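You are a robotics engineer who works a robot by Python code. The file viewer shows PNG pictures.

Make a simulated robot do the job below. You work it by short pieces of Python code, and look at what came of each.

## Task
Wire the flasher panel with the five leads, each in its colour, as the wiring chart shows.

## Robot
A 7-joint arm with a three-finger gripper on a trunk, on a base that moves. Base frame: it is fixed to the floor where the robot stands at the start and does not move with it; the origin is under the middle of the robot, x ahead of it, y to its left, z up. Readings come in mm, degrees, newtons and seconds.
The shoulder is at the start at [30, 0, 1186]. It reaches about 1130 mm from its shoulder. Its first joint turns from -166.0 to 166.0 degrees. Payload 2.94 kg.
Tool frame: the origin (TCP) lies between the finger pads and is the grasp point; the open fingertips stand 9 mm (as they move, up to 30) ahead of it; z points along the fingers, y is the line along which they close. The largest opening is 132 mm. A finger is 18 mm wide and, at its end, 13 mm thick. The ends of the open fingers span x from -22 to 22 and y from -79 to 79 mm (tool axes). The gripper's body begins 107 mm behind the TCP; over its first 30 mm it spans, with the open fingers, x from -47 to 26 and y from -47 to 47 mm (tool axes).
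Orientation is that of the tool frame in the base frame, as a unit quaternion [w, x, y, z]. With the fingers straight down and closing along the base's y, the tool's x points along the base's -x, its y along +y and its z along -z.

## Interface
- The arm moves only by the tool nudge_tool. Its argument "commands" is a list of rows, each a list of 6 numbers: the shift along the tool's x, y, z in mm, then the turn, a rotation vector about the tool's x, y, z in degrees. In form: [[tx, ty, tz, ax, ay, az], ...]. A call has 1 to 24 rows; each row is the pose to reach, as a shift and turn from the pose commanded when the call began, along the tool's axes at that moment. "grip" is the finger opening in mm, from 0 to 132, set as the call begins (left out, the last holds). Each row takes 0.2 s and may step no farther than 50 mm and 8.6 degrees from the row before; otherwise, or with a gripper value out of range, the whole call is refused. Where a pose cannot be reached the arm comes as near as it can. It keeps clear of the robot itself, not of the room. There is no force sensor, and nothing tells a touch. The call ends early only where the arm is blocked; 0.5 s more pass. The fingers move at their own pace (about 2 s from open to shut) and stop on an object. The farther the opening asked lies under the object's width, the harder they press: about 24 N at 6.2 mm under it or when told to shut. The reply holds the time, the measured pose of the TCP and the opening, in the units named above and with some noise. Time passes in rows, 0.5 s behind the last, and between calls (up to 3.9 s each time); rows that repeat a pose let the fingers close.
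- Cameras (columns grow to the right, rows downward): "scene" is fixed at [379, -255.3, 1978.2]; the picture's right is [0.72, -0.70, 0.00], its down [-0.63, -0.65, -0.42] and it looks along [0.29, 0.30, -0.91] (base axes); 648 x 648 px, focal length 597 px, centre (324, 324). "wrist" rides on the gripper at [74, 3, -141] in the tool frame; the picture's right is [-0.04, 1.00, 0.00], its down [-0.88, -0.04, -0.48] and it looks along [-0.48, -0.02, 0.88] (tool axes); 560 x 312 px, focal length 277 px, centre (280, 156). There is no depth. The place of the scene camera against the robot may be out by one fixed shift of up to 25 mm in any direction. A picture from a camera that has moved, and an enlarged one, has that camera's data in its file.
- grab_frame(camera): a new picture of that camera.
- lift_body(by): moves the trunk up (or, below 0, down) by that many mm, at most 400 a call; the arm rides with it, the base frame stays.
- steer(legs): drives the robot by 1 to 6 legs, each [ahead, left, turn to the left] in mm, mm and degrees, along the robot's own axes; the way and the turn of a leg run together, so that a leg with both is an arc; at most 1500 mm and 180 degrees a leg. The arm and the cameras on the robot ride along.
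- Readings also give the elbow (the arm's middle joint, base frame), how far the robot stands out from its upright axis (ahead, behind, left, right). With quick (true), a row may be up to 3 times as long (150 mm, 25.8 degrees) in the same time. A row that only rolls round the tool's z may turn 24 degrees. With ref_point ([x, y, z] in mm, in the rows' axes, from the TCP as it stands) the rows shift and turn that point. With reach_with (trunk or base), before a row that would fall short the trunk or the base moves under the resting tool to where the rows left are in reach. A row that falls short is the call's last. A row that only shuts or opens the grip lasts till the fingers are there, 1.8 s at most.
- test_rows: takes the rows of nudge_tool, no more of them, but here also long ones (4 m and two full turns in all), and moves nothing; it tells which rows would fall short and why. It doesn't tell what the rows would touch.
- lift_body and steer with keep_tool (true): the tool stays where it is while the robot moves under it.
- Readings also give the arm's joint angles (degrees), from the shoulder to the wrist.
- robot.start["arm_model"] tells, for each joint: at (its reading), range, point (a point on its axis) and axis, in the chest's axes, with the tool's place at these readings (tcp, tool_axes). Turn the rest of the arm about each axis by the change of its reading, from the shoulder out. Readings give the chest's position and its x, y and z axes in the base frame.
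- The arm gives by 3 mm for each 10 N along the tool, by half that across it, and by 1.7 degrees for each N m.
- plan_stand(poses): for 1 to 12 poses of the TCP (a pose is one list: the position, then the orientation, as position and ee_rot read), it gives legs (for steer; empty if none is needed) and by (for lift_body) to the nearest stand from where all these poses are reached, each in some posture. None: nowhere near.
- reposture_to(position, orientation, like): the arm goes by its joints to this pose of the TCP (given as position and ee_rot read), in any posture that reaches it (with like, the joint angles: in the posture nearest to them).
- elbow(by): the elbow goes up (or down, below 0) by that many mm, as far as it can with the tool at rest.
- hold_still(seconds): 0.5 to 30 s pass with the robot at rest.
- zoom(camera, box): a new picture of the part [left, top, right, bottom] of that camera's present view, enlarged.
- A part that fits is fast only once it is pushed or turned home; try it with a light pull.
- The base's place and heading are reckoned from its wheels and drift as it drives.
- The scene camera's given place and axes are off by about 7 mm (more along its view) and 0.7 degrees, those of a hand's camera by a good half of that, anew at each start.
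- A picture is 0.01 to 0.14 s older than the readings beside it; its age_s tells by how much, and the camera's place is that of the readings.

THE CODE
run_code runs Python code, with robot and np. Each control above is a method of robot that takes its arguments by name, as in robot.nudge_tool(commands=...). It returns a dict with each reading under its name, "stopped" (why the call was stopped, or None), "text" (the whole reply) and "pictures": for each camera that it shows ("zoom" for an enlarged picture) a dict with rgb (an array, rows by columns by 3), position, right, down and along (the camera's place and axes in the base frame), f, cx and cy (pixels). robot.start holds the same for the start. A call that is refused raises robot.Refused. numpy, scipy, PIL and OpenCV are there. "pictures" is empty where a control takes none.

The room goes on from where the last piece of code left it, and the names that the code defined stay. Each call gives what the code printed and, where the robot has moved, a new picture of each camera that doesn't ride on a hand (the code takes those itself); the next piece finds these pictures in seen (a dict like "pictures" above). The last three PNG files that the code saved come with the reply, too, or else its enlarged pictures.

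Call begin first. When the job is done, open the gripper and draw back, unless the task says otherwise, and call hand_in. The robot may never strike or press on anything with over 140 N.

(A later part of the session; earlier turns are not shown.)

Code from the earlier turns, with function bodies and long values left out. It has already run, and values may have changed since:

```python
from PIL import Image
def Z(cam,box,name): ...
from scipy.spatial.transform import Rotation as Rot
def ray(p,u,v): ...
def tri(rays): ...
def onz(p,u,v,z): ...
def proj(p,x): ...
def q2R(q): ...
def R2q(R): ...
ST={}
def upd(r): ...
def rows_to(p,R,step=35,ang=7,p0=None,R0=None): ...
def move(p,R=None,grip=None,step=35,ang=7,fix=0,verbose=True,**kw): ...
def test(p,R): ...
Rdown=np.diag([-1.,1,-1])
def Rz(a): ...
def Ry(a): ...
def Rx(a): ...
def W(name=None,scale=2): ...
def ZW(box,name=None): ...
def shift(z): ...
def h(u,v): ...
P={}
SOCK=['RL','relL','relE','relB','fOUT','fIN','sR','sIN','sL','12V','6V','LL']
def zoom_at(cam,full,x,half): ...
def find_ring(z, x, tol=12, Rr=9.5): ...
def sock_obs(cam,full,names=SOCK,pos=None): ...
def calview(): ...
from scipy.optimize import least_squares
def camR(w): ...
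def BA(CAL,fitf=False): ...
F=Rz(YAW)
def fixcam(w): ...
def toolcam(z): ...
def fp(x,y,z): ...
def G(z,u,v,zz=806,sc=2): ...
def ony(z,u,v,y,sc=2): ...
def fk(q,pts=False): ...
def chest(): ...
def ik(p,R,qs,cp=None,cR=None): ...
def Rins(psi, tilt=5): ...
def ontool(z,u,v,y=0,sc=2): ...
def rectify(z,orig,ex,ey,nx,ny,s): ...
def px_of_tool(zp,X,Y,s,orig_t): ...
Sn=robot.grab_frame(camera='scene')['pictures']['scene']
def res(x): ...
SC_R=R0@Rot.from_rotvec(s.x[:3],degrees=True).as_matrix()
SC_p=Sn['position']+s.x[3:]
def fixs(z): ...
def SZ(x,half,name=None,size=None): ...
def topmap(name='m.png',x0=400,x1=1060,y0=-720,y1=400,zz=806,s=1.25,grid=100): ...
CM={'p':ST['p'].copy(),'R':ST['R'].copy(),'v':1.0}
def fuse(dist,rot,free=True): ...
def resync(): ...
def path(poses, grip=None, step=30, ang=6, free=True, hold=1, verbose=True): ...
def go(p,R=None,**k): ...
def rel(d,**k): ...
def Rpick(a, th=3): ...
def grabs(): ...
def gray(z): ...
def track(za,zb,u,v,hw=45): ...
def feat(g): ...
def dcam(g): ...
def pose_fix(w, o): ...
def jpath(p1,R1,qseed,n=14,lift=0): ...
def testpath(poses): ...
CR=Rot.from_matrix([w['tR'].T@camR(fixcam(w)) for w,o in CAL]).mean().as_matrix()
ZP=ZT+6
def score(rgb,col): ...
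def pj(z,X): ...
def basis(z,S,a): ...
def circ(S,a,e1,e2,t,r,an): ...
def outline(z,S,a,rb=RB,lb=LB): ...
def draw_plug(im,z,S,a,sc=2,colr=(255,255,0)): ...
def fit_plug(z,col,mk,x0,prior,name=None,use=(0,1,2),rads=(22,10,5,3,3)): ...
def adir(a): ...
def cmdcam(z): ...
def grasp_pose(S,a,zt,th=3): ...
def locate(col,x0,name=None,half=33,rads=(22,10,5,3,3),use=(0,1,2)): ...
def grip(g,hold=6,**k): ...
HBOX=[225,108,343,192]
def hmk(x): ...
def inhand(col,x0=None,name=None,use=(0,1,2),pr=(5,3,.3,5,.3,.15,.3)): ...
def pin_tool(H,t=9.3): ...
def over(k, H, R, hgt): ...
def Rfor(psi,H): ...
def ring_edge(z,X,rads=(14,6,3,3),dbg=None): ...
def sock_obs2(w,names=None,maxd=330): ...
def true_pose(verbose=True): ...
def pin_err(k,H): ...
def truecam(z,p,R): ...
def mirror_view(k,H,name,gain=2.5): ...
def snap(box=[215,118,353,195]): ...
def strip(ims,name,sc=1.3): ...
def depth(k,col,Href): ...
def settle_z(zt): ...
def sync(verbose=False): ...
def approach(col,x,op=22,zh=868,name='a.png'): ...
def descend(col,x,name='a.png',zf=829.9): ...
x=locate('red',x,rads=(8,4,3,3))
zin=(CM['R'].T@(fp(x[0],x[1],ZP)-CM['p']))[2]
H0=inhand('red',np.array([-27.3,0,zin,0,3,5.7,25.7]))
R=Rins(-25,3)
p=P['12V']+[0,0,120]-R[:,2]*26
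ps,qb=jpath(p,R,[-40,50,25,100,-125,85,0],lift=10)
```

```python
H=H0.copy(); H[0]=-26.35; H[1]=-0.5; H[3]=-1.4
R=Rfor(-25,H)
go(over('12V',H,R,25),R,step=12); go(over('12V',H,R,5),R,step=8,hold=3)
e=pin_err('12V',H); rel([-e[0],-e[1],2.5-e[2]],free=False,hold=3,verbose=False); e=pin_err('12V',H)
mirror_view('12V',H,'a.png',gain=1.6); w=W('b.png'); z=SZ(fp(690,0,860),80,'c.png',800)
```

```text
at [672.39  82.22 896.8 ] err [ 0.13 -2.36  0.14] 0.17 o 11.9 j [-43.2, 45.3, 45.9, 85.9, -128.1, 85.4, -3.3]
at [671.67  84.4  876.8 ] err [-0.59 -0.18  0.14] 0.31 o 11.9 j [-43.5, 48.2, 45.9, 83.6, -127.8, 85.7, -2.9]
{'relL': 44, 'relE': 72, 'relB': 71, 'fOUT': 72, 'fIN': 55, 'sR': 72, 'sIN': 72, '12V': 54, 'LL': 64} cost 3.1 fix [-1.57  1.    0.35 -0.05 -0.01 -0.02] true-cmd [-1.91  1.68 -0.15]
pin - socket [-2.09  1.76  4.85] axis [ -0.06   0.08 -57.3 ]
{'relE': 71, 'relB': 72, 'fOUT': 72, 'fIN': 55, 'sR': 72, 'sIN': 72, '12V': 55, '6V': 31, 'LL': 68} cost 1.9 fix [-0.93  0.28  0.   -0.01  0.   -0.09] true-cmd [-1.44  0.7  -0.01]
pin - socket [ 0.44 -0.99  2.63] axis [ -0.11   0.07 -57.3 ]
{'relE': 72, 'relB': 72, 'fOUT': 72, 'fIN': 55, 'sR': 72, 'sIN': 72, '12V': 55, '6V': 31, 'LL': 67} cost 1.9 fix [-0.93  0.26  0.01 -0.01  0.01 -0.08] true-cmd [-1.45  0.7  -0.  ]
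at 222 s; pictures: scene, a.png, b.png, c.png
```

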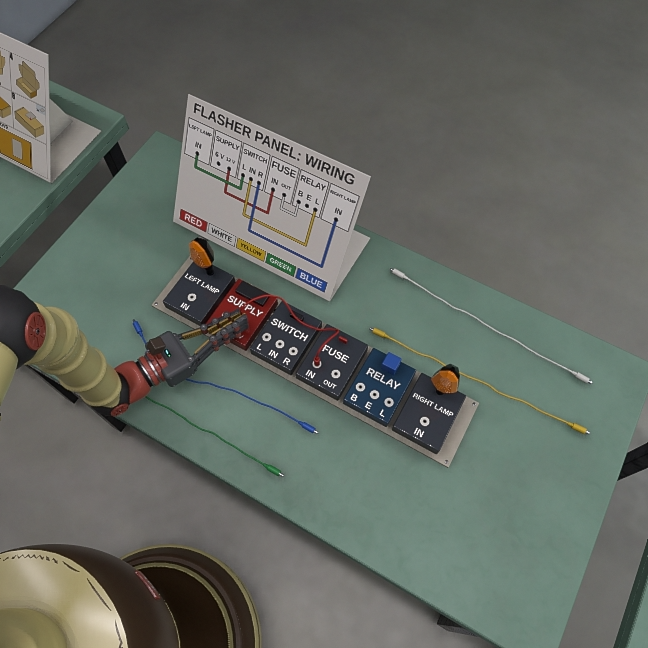

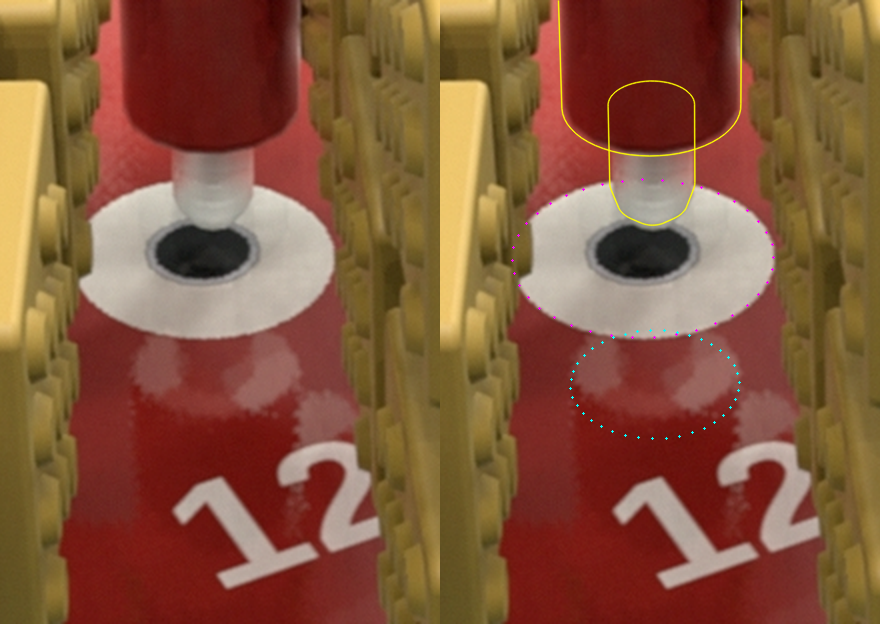

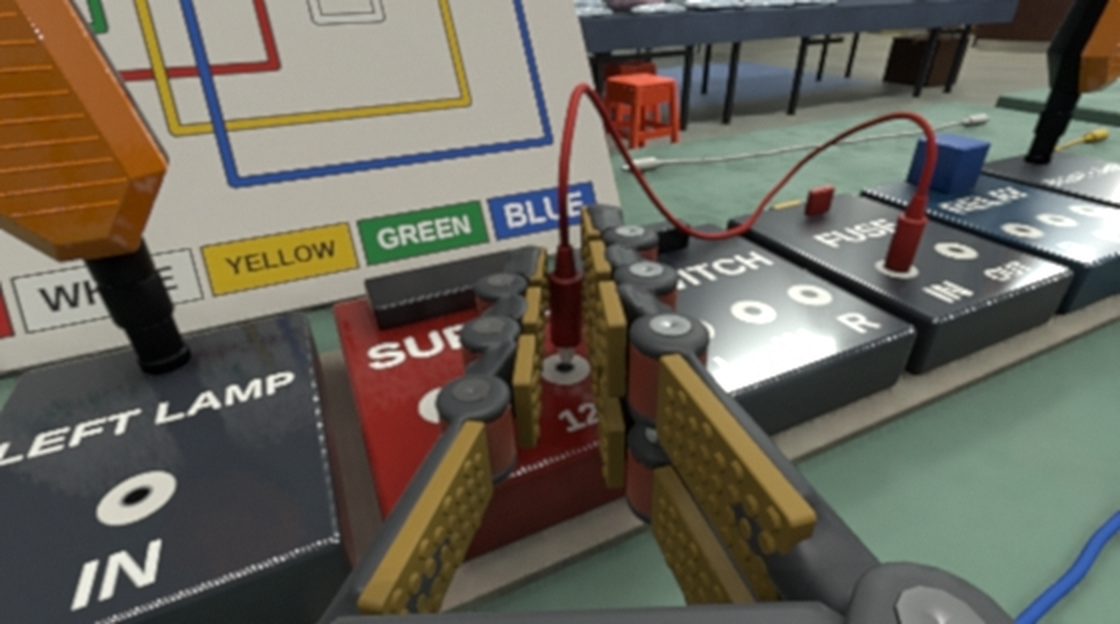

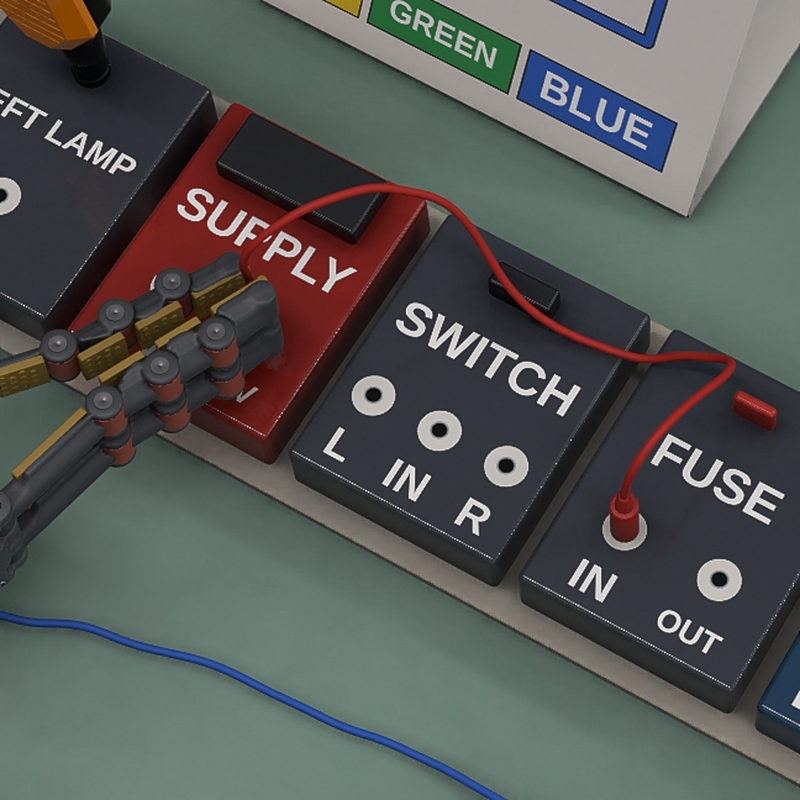

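```python
def depth(k,col,Href,use=(0,1,2)):
    z=toolcam(ZW(HBOX)); Hn,ee,n=fit_plug(z,col,hmk,Href,np.array((5,3,.05,2,.05,.15,.1)),None,rads=(9,5,3,3),use=use)
    p,R,o=true_pose(False); S=p+R@hmk(Hn)[0]; e=F.T@(S-P[k]); lag=F.T@(p-CM['p'])
    print('shoulder-socket',e,'lag',lag,'slip',(Hn-Href)[[0,1,3]],'o',ST['o'],len(o)); return e,lag,Hn
def insert(k,col,H,name='a.png'):
    ims=[]
    e=pin_err(k,H); rel([-e[0]*.8,-e[1]*.8,0.8-e[2]],free=False,hold=3,verbose=False)
    e=pin_err(k,H); ims.append(snap())
    if np.hypot(e[0],e[1])>1.3: strip(ims,name); print('off; stop'); return False
    sync(); rel([-e[0]*.7,-e[1]*.7,-3.5],free=False,hold=3,verbose=False); e,lag,Hn=depth(k,col,H); ims.append(snap())
    for i in range(7):
        if lag[2]>4.5 or abs(Hn[0]-H[0])>1.5: break
        if e[2]<0.3 and lag[2]>3.2: break
        rel([0,0,-2.5 if e[2]>2 else -1.5],free=False,hold=3,verbose=False); e,lag,Hn=depth(k,col,H)
        if i==0: ims.append(snap())
    ims.append(snap()); strip(ims,name,1.1)
    if e[2]>0.5: print('not home'); return False
    print('pull'); up=lag[2]+1.6; rel([0,0,up],free=False,hold=3,verbose=False); e2,lag2,Hn=depth(k,col,H)
    rel([0,0,-up],free=False,hold=3,verbose=False); e3,lag3,Hn=depth(k,col,H)
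    rel([0,0,lag3[2]-0.3],free=False,hold=3,verbose=False); depth(k,col,H)
    return e2[2]-e[2]<0.5
def release(op=20):
    grip(op); go(CM['p']-CM['R'][:,2]*25+[0,0,6],step=8,free=False,verbose=False); go(CM['p']-CM['R'][:,2]*30+[0,0,30],step=15)
ok=insert('12V','red',H); print(ok)
```

```text
{'relE': 71, 'relB': 72, 'fOUT': 72, 'fIN': 55, 'sR': 72, 'sIN': 72, '12V': 55, '6V': 31, 'LL': 66} cost 1.9 fix [-0.93  0.27  0.01 -0.01  0.01 -0.09] true-cmd [-1.45  0.7  -0.  ]
pin - socket [ 0.44 -0.99  2.63] axis [ -0.11   0.07 -57.3 ]
{'relE': 70, 'relB': 72, 'fOUT': 72, 'fIN': 55, 'sR': 72, 'sIN': 72, 'sL': 34, '12V': 50, '6V': 31, 'LL': 65} cost 1.6 fix [-0.86  0.38 -0.28 -0.    0.01 -0.04] true-cmd [-1.39  0.95 -0.4 ]
pin - socket [ 0.12 -0.    0.4 ] axis [ -0.13   0.01 -57.3 ]
shoulder-socket [0.31 0.58 7.06] lag [-0.16  0.13  0.8 ] slip [-0.09 -0.58 -1.95] o 11.9 10
shoulder-socket [0.21 0.41 5.53] lag [-0.26  0.09  1.75] slip [-0.13 -0.4  -1.28] o 11.9 10
shoulder-socket [0.2  0.43 4.78] lag [-0.28  0.12  3.46] slip [-0.11 -0.41 -1.29] o 11.9 10
shoulder-socket [0.32 0.36 1.12] lag [-0.    0.23  2.36] slip [-0.1  -0.26 -0.76] o 11.9 9
shoulder-socket [0.25 0.37 0.3 ] lag [-0.19  0.3   2.88] slip [-0.07 -0.24 -0.7 ] o 11.9 9
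shoulder-socket [0.26 0.37 0.26] lag [-0.27  0.33  4.24] slip [-0.06 -0.22 -0.57] o 11.9 9
pull
shoulder-socket [0.17 0.41 0.31] lag [-0.11  0.06 -1.24] slip [-0.04 -0.31 -0.83] o 11.9 9
shoulder-socket [0.05 0.47 0.28] lag [-0.6   0.24  4.17] slip [ 0.01 -0.33 -0.92] o 11.9 9
shoulder-socket [0.02 0.45 0.32] lag [-0.43  0.13  0.53] slip [ 0.02 -0.32 -0.94] o 11.9 9
True
at 231 s; pictures: scene, a.png
```

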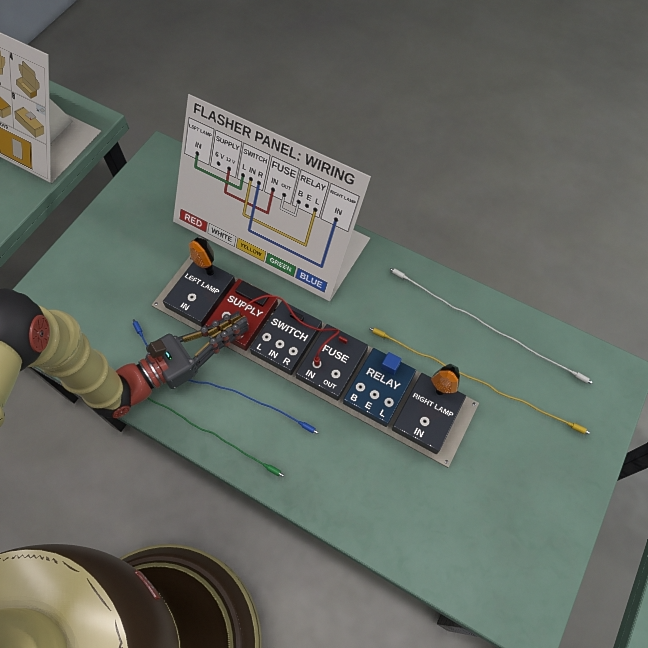

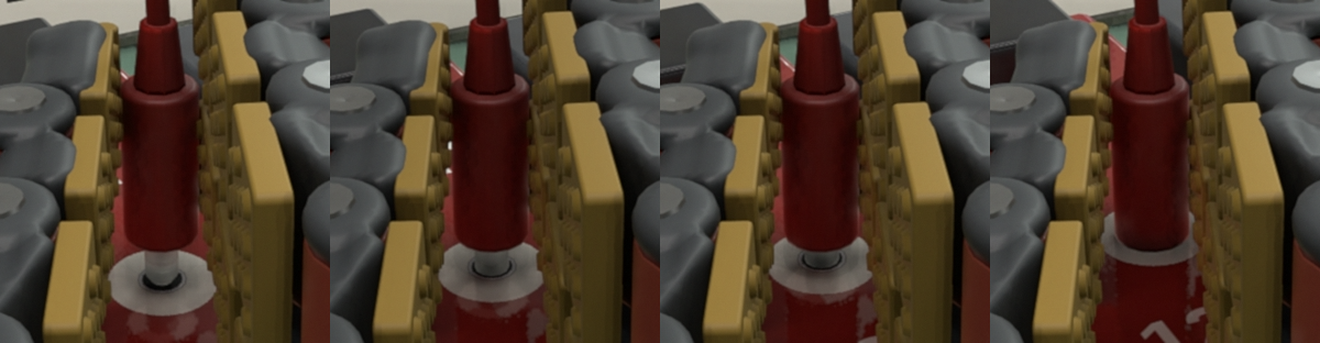

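```python
release()
grip(70,hold=2)
def seat(keys,name):
    p,R,o=true_pose(); w=truecam(dict(rgb=np.zeros((312,560,3)),f=276.9,cx=280.,cy=156.),p,R); ims=[]
    for k in keys:
        z=truecam(zoom_at('wrist',w,P[k]+[0,0,14],27),p,R); im=np.array(Image.fromarray(z['rgb']).resize((1120,624),Image.LANCZOS))
        draw_plug(im,z,P[k],np.array([0,0,-1.])); u=int(np.clip(pj(z,P[k]+[0,0,14])[0]*2,200,920)); ims.append(im[:,u-200:u+200])
    strip(ims,name,1.0)
seat(['12V','fIN'],'a.png'); w=W('b.png')
```

```text
at [673.25  83.74 861.8 ] err [ 0.9  -0.78 -0.18] 0.35 o 20.0 j [-43.2, 50.5, 46.0, 81.6, -128.1, 86.2, -2.5]
at [622.61 106.92 900.9 ] err [ 0.06 -0.77  0.01] 0.29 o 20.0 j [-49.1, 43.1, 48.2, 89.2, -122.4, 87.5, -0.6]
at [623.59 107.05 901.2 ] err [ 1.01 -0.38  0.31] 0.19 o 70.0 j [-49.1, 43.0, 48.1, 89.2, -122.3, 87.4, -0.9]
{'fIN': 55, 'sL': 43, '12V': 55, '6V': 72, 'LL': 71} cost 0.8 fix [-0.61 -0.14 -0.45 -0.03  0.01 -0.01] true-cmd [-0.76  0.11 -0.36]
at 237 s; pictures: scene, a.png, b.png
```

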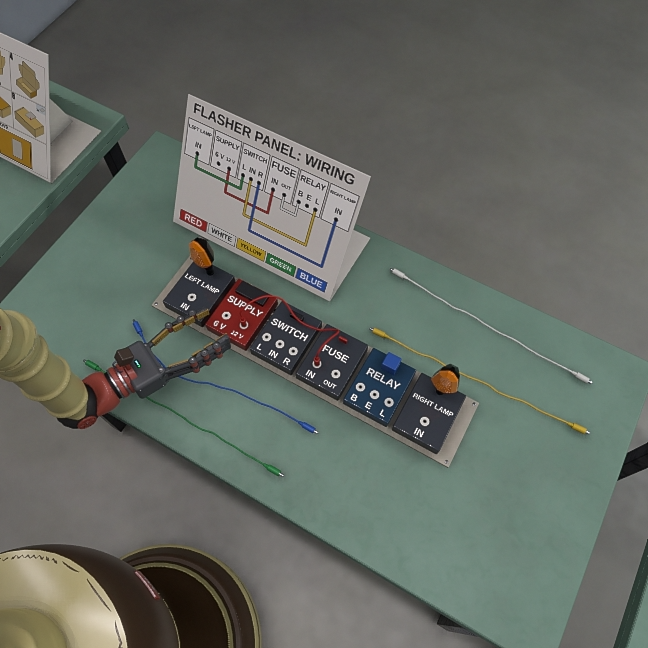

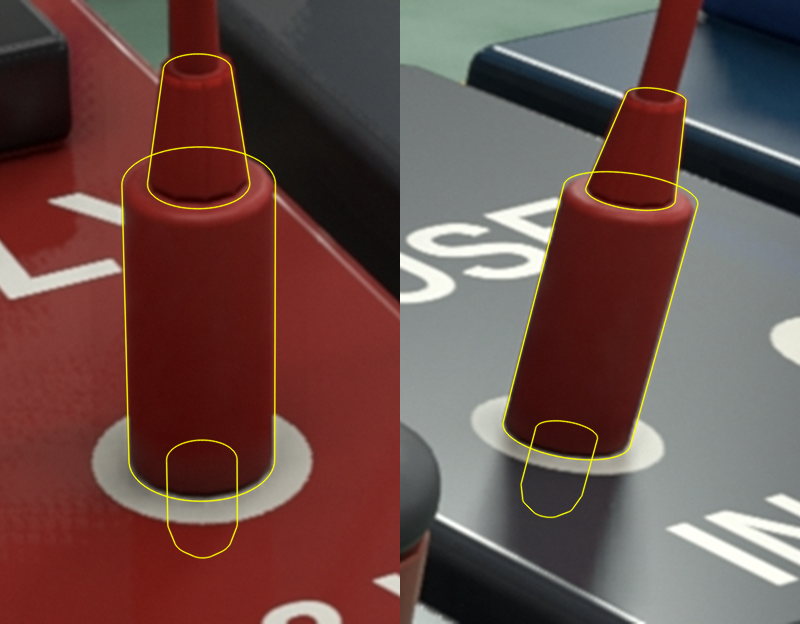

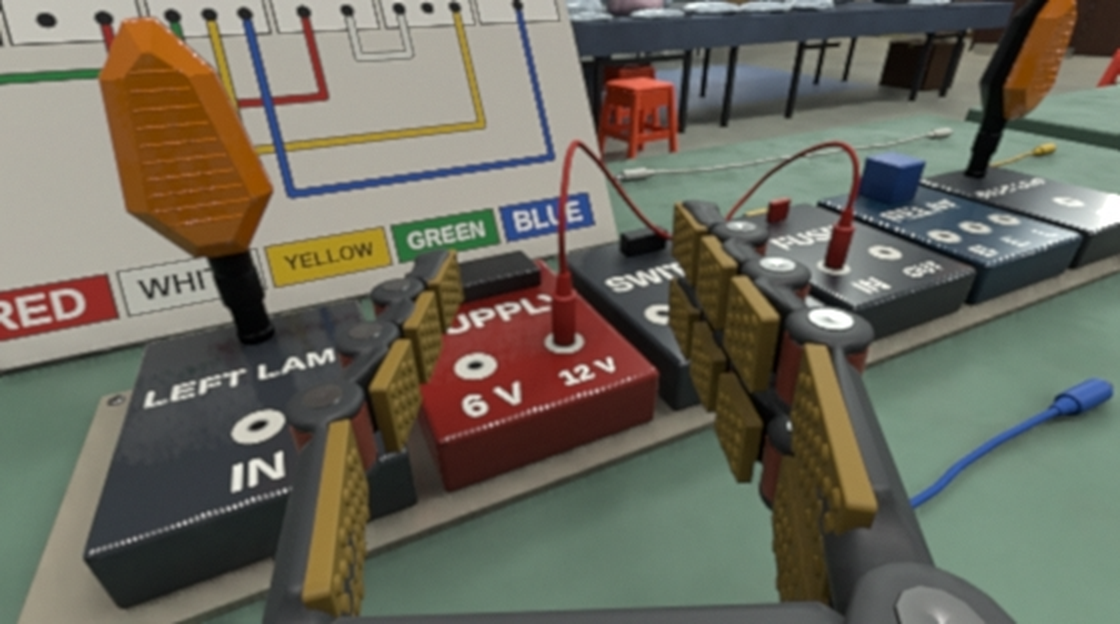

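```python
rel([-30,0,90])
ps,qb=jpath(fp(560,80,1020),Rpick(90,0),[-25,25,25,95,0,35,-85]); path(ps)
R=F@Rz(90)@Ry(-20)@Rx(-50)@Rdown
print(F.T@R[:,2], F.T@R@CR[:,2])
for R in [F@Rz(150)@Ry(-25)@Rdown]:
    print(F.T@R@CR[:,2],test(fp(480,-20,1020),R))
z=fixs(robot.zoom(camera='scene',box=[0,400,300,648])['pictures']['zoom']); Image.fromarray(z['rgb']).save('b.png'); print(ST['r']['text'])
```

```text
at [592.95 107.01 993.  ] err [ 0.38 -0.42  2.11] 0.3 o 70.0 j [-51.7, 28.8, 47.9, 101.6, -119.6, 86.3, -2.8]
at [ 561.55   81.05 1020.2 ] err [1.55 1.05 0.2 ] 0.21 o 70.0 j [-25.6, 13.7, 26.8, 98.1, 0.0, 41.2, -80.5]
[ 0.77  0.22 -0.6 ] [ 0.68  0.63 -0.36]
[-0.68  0.41 -0.6 ] every row is in reach
clock: 245.7
position: [516.5, 234.8, 1020.2]
ee_rot: [0.001, 0.799, -0.601, -0.001]
opening: 70.0
joint angles: [-25.6, 13.7, 26.8, 98.1, 0.0, 41.2, -80.5]
elbow: [236.0, 98.0, 1575.2]
joints allow a turn about the tool's z of: [250.0, -90.0]
trunk travel left (down, up): [-278.0, 262.0]
robot x, y, heading: [4.5, -1.4, -0.1]
stands out: [582.0, 270.0, 294.0, 270.0]
chest position: [5.4, 2.8, 1213.4]
chest axes: [[1.0, 0.0, -0.0042], [0.0, 1.0, -0.0025], [0.0042, 0.0025, 1.0]]
at 246 s; pictures: scene, b.png
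```

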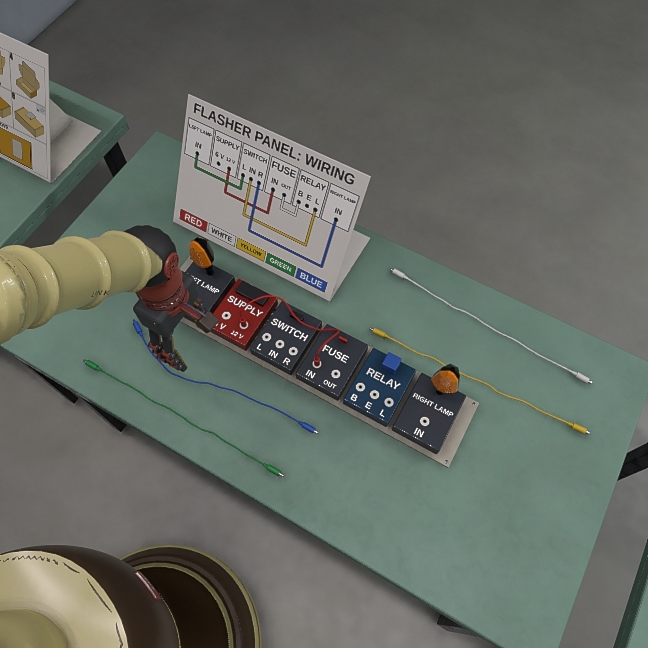

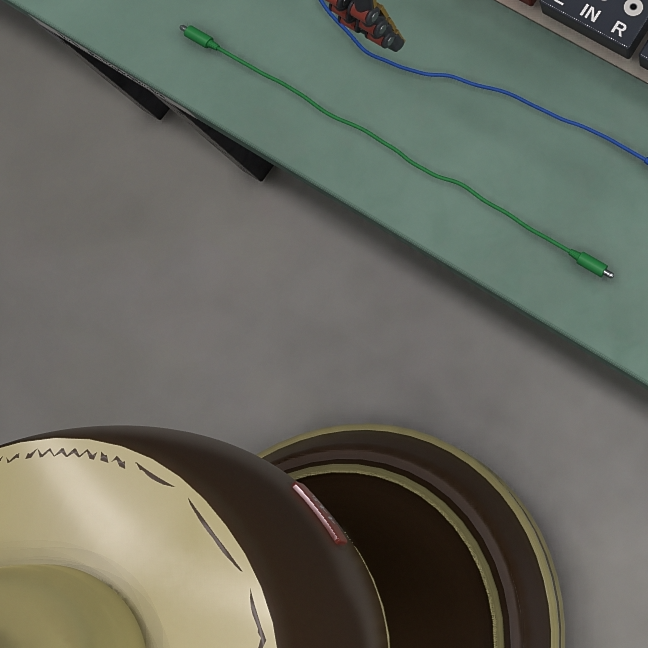

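```python
print('legs',F.T@onz(z,162,118,0),F.T@onz(z,262,180,0),F.T@onz(fixs(Sn),445,632,0),F.T@onz(fixs(Sn),622,476,0))
for u,v in [(120,426),(260,455),(345,535),(388,640)]:
    o,d=ray(z,u,v); print([ (zz,round(float(np.hypot(*(o+d*(zz-o[2])/d[2]-[5,0,0])[:2])))) for zz in (700,800,900,1000)])
for u,v in [(60,438),(200,490),(272,620)]:
    o,d=ray(z,u,v); print('top',[ (zz,round(float(np.hypot(*(o+d*(zz-o[2])/d[2]-[5,0,0])[:2])))) for zz in (900,950,1000,1050)])
def pose7(p,R): return [float(v) for v in p]+R2q(R)
ps_=[pose7(fp(983,-158,830),Rpick(85)),pose7(fp(983,-158,900),Rpick(85)),pose7(fp(845,-600,830),Rpick(-88)),pose7(fp(900,-500,830),Rpick(-88))]
print(robot.plan_stand(poses=ps_))
for bx,by in [(130,-250),(140,-200),(120,-200)]:
  for cz in (1213,1100):
    cp=fp(bx,by,cz); print(bx,by,cz,[ (np.round(q).astype(int).tolist(),round(e,1)) for q,e in (ik(fp(983,-158,830),Rpick(85),[0,60,10,40,0,60,-90],cp,np.eye(3)),ik(fp(845,-600,830),Rpick(-88),[20,60,10,40,0,60,60],cp,np.eye(3)))])
```

```text
legs [443.3  716.99   0.  ] [442.   517.28   0.  ] [ 434.26 -675.44    0.  ] [1129.51 -985.53    0.  ]
[(700, 233), (800, 212), (900, 198), (1000, 192)]
[(700, 195), (800, 198), (900, 206), (1000, 219)]
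[(700, 178), (800, 196), (900, 215), (1000, 235)]
[(700, 180), (800, 201), (900, 223), (1000, 245)]
top [(900, 196), (950, 187), (1000, 181), (1050, 178)]
top [(900, 165), (950, 171), (1000, 178), (1050, 187)]
top [(900, 146), (950, 160), (1000, 174), (1050, 189)]
{'stopped': None, 'text': 'legs: [[375.0, -75.0, 0.0]]\nby: 100.0', 'legs': [[375.0, -75.0, 0.0]], 'by': 100.0, 'pictures': {}}
130 -250 1213 [([-22, 74, 15, 26, 3, 64, -81], np.float64(0.0)), ([9, 61, 15, 54, -4, 48, 65], np.float64(0.0))]
130 -250 1100 [([-22, 64, 15, 31, 3, 69, -80], np.float64(0.0)), ([9, 52, 15, 57, -3, 55, 64], np.float64(0.0))]
140 -200 1213 [([-19, 71, 15, 34, 4, 60, -84], np.float64(0.0)), ([13, 63, 15, 50, -3, 50, 61], np.float64(0.0))]
140 -200 1100 [([-19, 61, 15, 38, 3, 66, -84], np.float64(0.0)), ([13, 54, 15, 53, -3, 57, 60], np.float64(0.0))]
120 -200 1213 [([-19, 77, 15, 21, 3, 67, -84], np.float64(0.0)), ([12, 66, 15, 43, -3, 54, 61], np.float64(0.0))]
120 -200 1100 [([-19, 66, 15, 27, 3, 72, -84], np.float64(0.0)), ([12, 57, 15, 47, -3, 60, 61], np.float64(0.0))]
at 246 s; pictures: scene
```

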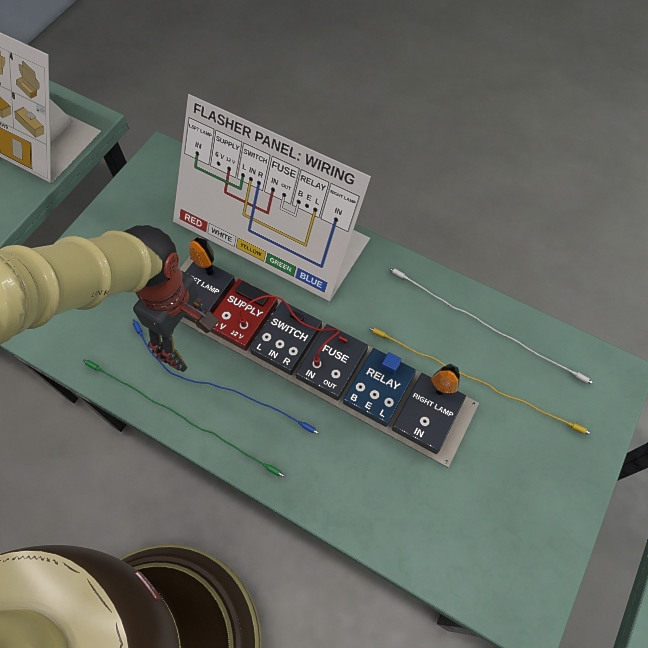

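```python
go(fp(480,40,1060),F@Rdown,grip=100)
def drive(bx,by):
    x,y,hd=ST['r']['robot x, y, heading']; d=Rz(-hd)@(fp(bx,by,0)-[x,y,0])
    r=upd(robot.steer(legs=[[float(d[0]),float(d[1]),0.]])); upd(robot.hold_still(seconds=1.0)); resync(); print(r['robot x, y, heading'],r['stopped'],F.T@ST['p'])
ORG=np.zeros(3)   # shift of the panel frame's origin in reported coordinates
def fp(x,y,z): return F@np.array([x,y,z],float)+ORG
def tf(p): return F.T@(np.array(p)-ORG)
def register(views):
    global F,ORG,SC_p,SC_R
    c0=np.mean([P[k] for k in SOCK],0); n=len(views)
    def res(x):
        T=Rz(x[3]); out=[]
        for i,(w,o) in enumerate(views):
            e=x[4+6*i:10+6*i]; R=Rot.from_rotvec(e[3:],degrees=True).as_matrix()@camR(w)
            for k,(uv,_) in o.items():
                q=R.T@(T@(P[k]-c0)+c0+x[:3]-w['position']-e[:3]); out+=list((q[:2]/q[2]-uv)*277/0.15)
            out+=list(e[:3]/0.8)+list(e[3:]/0.08)
        return np.r_[out,x[2]/0.7]
    s=least_squares(res,np.zeros(4+6*n),loss='soft_l1'); x=s.x; print('register',x[:4],round(s.cost,1),[len(o) for w,o in views])
    T=Rz(x[3]); mv=lambda p:T@(p-c0)+c0+x[:3]*[1,1,0]
    for k in SOCK: P[k]=mv(P[k])
    ORG=mv(ORG); F=T@F; SC_p=mv(SC_p); SC_R=T@SC_R
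drive(140,-200)
def view():
    w=fixcam(W()); return (w,sock_obs('wrist',w))
vs=[]
go(fp(640,-150,1000),F@Rdown,hold=3); vs.append(view()); w=W('a.png')
go(fp(640,-20,1000),F@Rdown,hold=3); vs.append(view())
go(fp(640,-230,1000),F@Rdown,hold=3); vs.append(view())
register(vs); true_pose();
```

```text
at [ 480.15   40.8  1061.6 ] err [0.15 0.8  1.6 ] 0.48 o 99.9 j [-22.5, 0.5, 27.9, 110.3, -0.3, 40.9, 6.8]
[189.5, -153.2, -0.2] None [ 615.78 -158.35 1060.6 ]
at [ 639.85 -149.74 1000.3 ] err [-0.15  0.26  0.3 ] 0.34 o 99.9 j [-22.8, 7.8, 30.9, 106.2, 0.6, 35.0, 5.9]
at [ 642.56  -20.23 1003.4 ] err [ 2.56 -0.23  3.4 ] 0.19 o 99.9 j [-37.6, 11.3, 29.7, 101.4, -0.1, 37.5, 21.3]
at [ 638.83 -229.43  998.8 ] err [-1.17  0.57 -1.2 ] 0.19 o 99.9 j [-13.5, 7.2, 31.6, 106.3, -0.1, 34.8, -2.8]
register [ 4.16 -3.93 -0.47 -0.11] 1.9 [4, 8, 6]
{'sR': 48, 'sIN': 72, 'sL': 72, '12V': 55} cost 0.8 fix [-1.23  0.1   0.03  0.02  0.03  0.01] true-cmd [-1.34  0.71 -1.15]
at 258 s; pictures: scene, a.png
```

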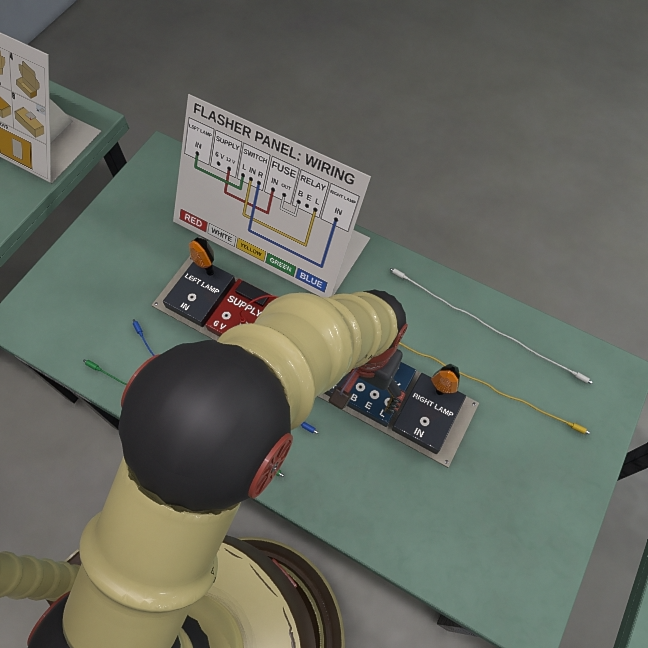

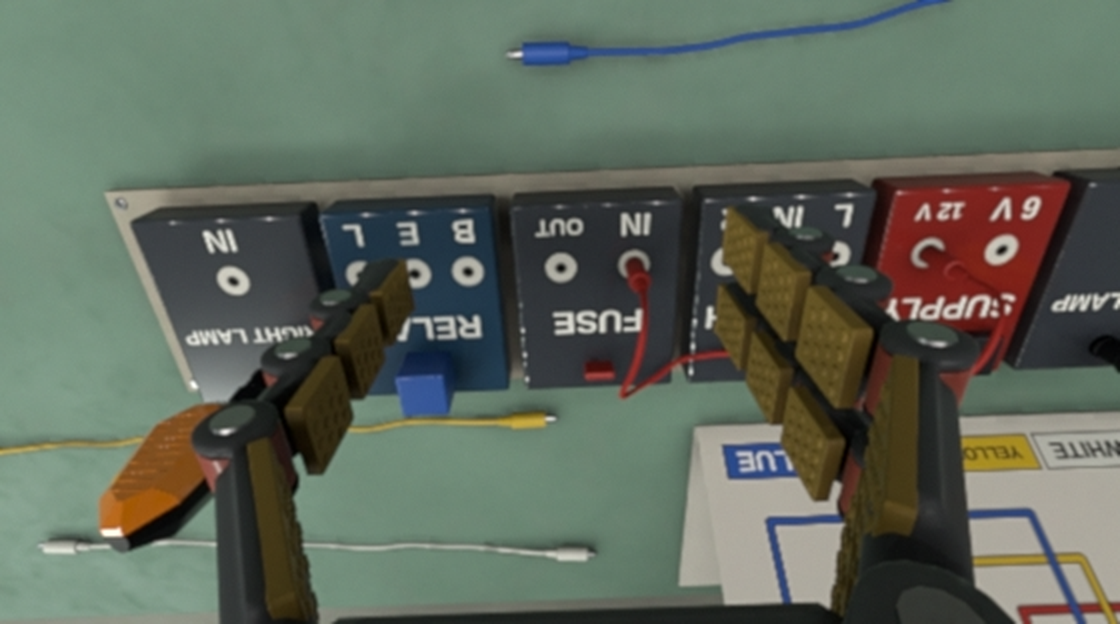

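```python
path([(fp(600,-400,1020),F@Rdown),(fp(640,-580,1000),Rpick(-60)),(fp(845,-598,940),Rpick(-88))],grip=22)
x=approach('yellow',[845,-627,-88]); w=W('b.png')
```

```text
at [ 845.62 -600.89  940.  ] err [-2.44  0.65  0.  ] 0.29 o 21.7 j [13.1, 52.3, 15.6, 54.0, -3.2, 56.2, 60.7]
at [ 847.7 -601.6  867.4] err [ 0.61  1.31 -0.6 ] 0.21 o 21.7 j [13.1, 57.9, 16.9, 51.5, -3.3, 51.8, 60.9]
yellow [ 844.99 -631.67  -88.36    5.96   25.47] 0.22 53 in tool [-29.41  -0.38  64.34] [-1.   -0.01  0.05]
at 267 s; pictures: scene, a.png, b.png
```

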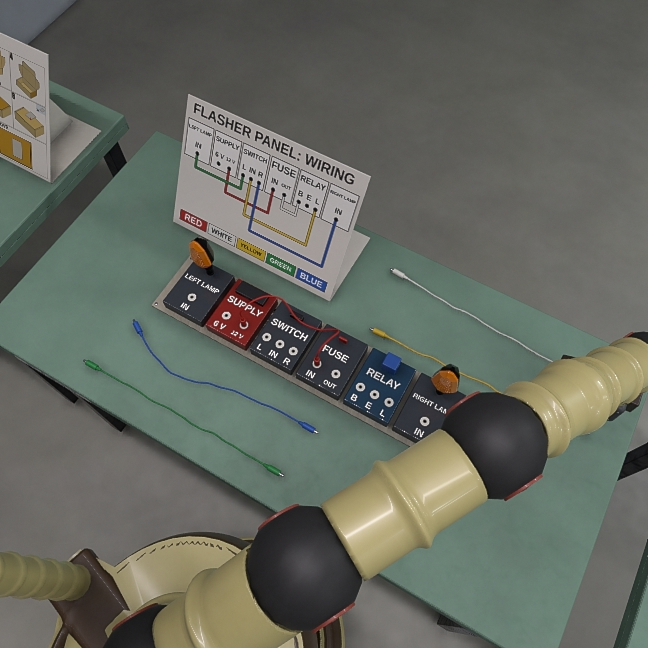

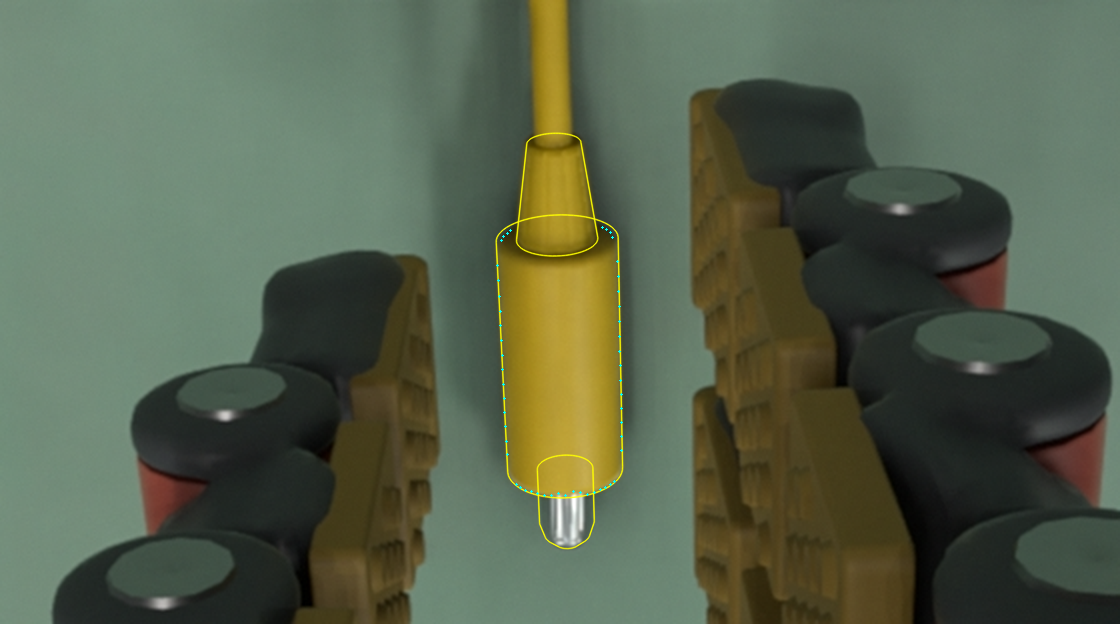

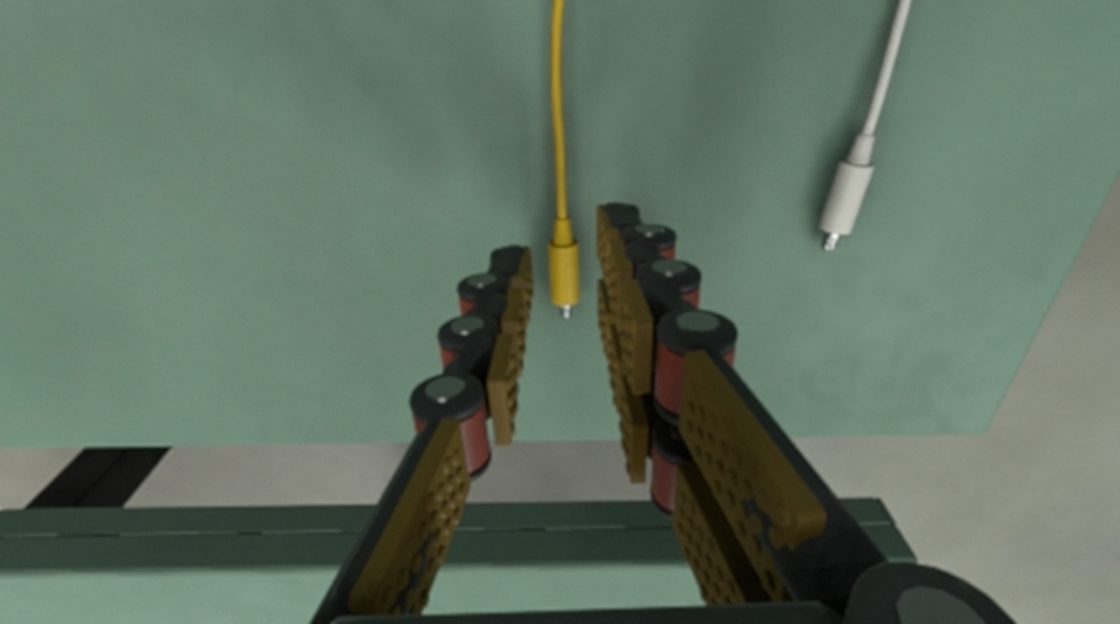

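```python
x=descend('yellow',x,zf=829.6)
grip(6); rel([0,0,15],step=8,free=False); H0=inhand('yellow',np.array([-26.5,0,26,0,3,5.8,25.6]),'a.png')
path([(fp(800,-620,950),Rpick(-88)),(fp(700,-620,1100),Rpick(-88)),(fp(600,-600,1290),Rpick(-88))],step=18)
upd(robot.hold_still(seconds=1.0)); w=W('b.png')
```

```text
yellow [ 845.89 -631.4   -88.34    5.94   25.75] 0.19 53 in tool [-25.21   1.09  41.3 ] [-1.   -0.    0.05]
yellow [ 845.96 -630.39  -88.44    5.93   25.45] 0.2 53 in tool [-25.12  -0.08  30.24] [-1.   -0.    0.05]
sync None [ 848.27 -606.29  829.6 ]
yellow [ 845.74 -629.93  -88.35    5.89   25.43] 0.25 53 in tool [-25.87  -0.22  25.89] [-1.    0.    0.05]
at [ 847.18 -606.65  830.8 ] err [-1.09 -0.36  1.2 ] 0.25 o 12.0 j [13.5, 61.9, 16.7, 48.9, -3.0, 50.8, 60.5]
at [ 848.22 -606.64  845.1 ] err [-0.05 -0.35  0.5 ] 0.25 o 12.0 j [13.5, 60.8, 16.5, 49.4, -3.0, 51.6, 60.5]
in hand [-26.43  -0.41  25.99  -0.47   2.94   5.62  25.82] 0.49 53
at [ 603.3  -605.19 1288.6 ] err [ 0.24 -1.64 -1.4 ] 0.29 o 12.0 j [25.4, 9.9, 14.0, 80.5, -2.0, 73.4, 46.8]
at 284 s; pictures: scene, a.png, b.png
```

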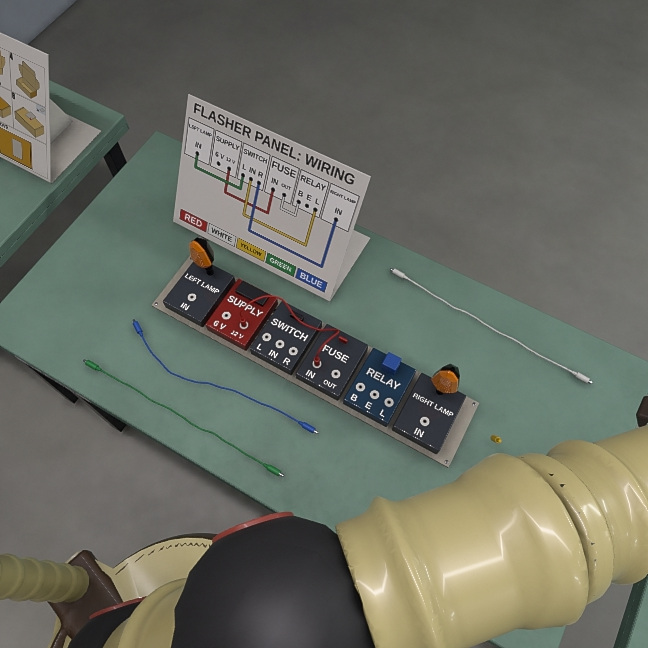

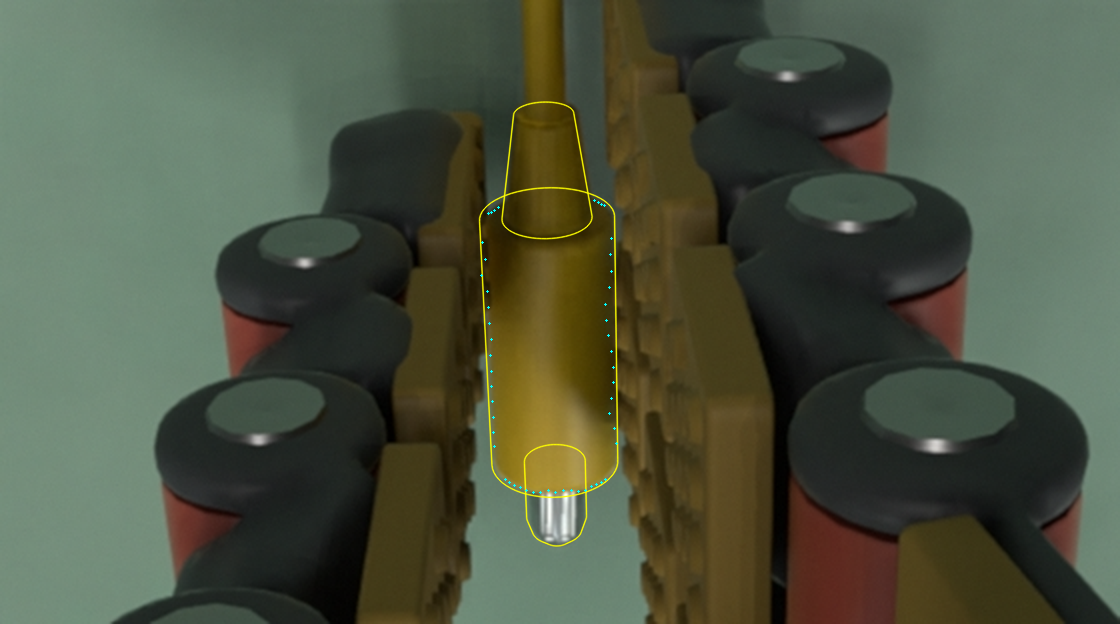

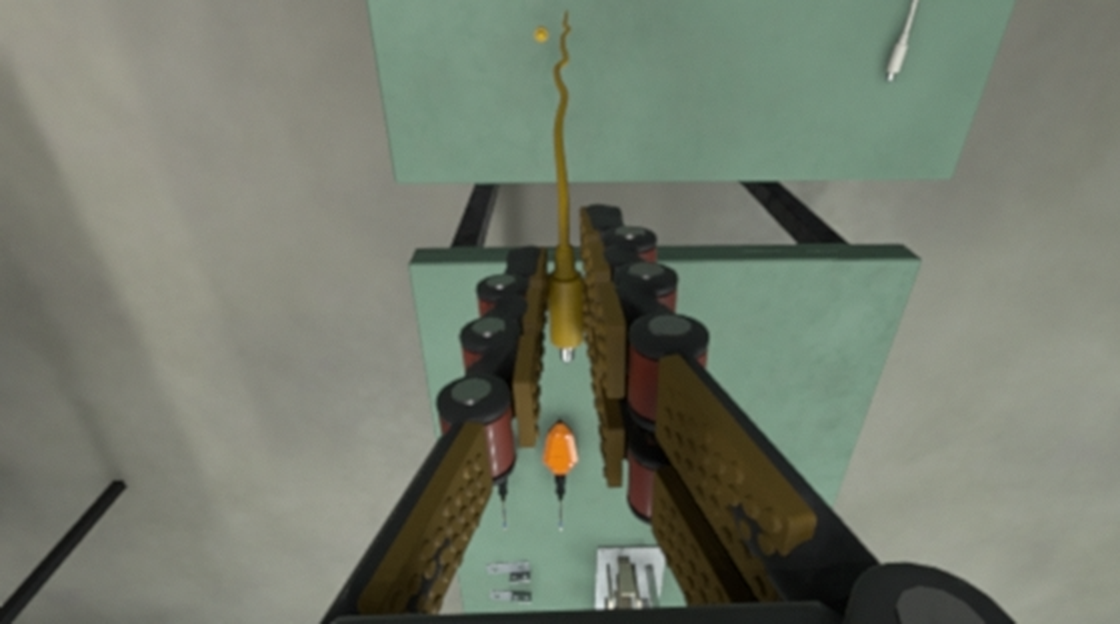

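```python
z=ZW([230,0,330,56]); Image.fromarray(z['rgb']).save('a.png')
upd(robot.hold_still(seconds=4.0))
z=ZW([230,0,330,56]); Image.fromarray(z['rgb']).save('b.png')
z=fixs(robot.zoom(camera='scene',box=[450,380,560,490])['pictures']['zoom']); Image.fromarray(z['rgb']).save('c.png')
```

```text
at 295 s; pictures: scene, a.png, b.png, c.png
```

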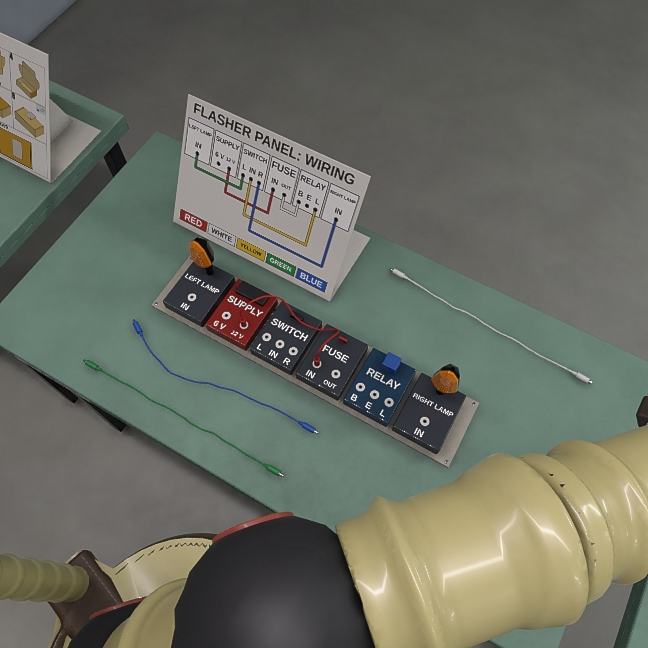

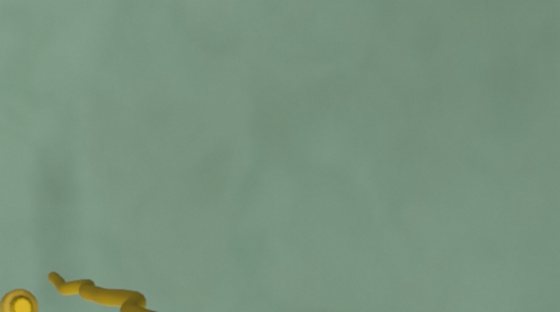

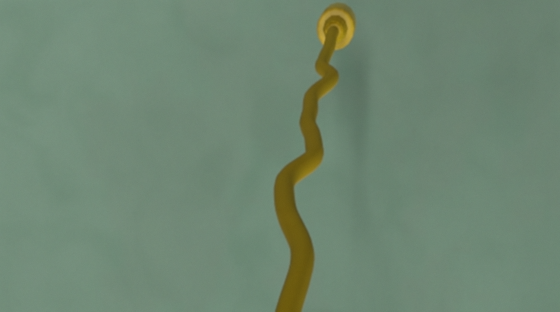

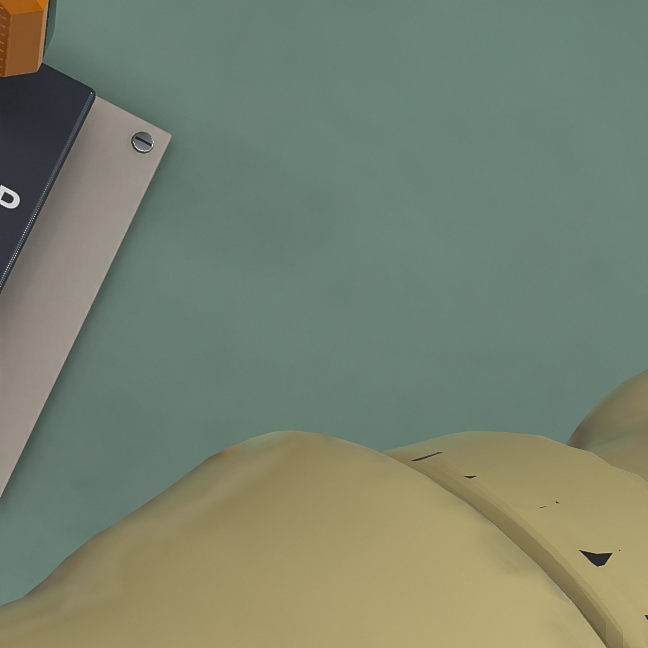

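```python
go(fp(540,-450,1290),Rpick(-88),step=10); go(fp(525,-290,1290),Rpick(-88),step=10)
upd(robot.hold_still(seconds=8))
go(fp(525,-292,1250),Rpick(-88),step=6); upd(robot.hold_still(seconds=1))
w=W('a.png'); z=SZ(fp(525,-250,850),70,'b.png')
```

```text
at [ 544.8  -454.63 1287.8 ] err [ 1.74 -1.08 -2.2 ] 0.29 o 12.0 j [15.9, -9.5, 17.6, 100.4, -2.4, 69.7, 56.7]
at [ 526.97 -291.56 1290.7 ] err [-1.09  1.98  0.7 ] 0.29 o 12.0 j [-4.5, -19.7, 18.1, 109.9, -2.8, 70.9, 77.1]
at [ 526.83 -295.27 1248.7 ] err [-1.22  0.27 -1.3 ] 0.18 o 12.0 j [-4.0, -19.4, 20.7, 112.6, -3.0, 65.3, 77.0]
at 317 s; pictures: scene, a.png, b.png
```

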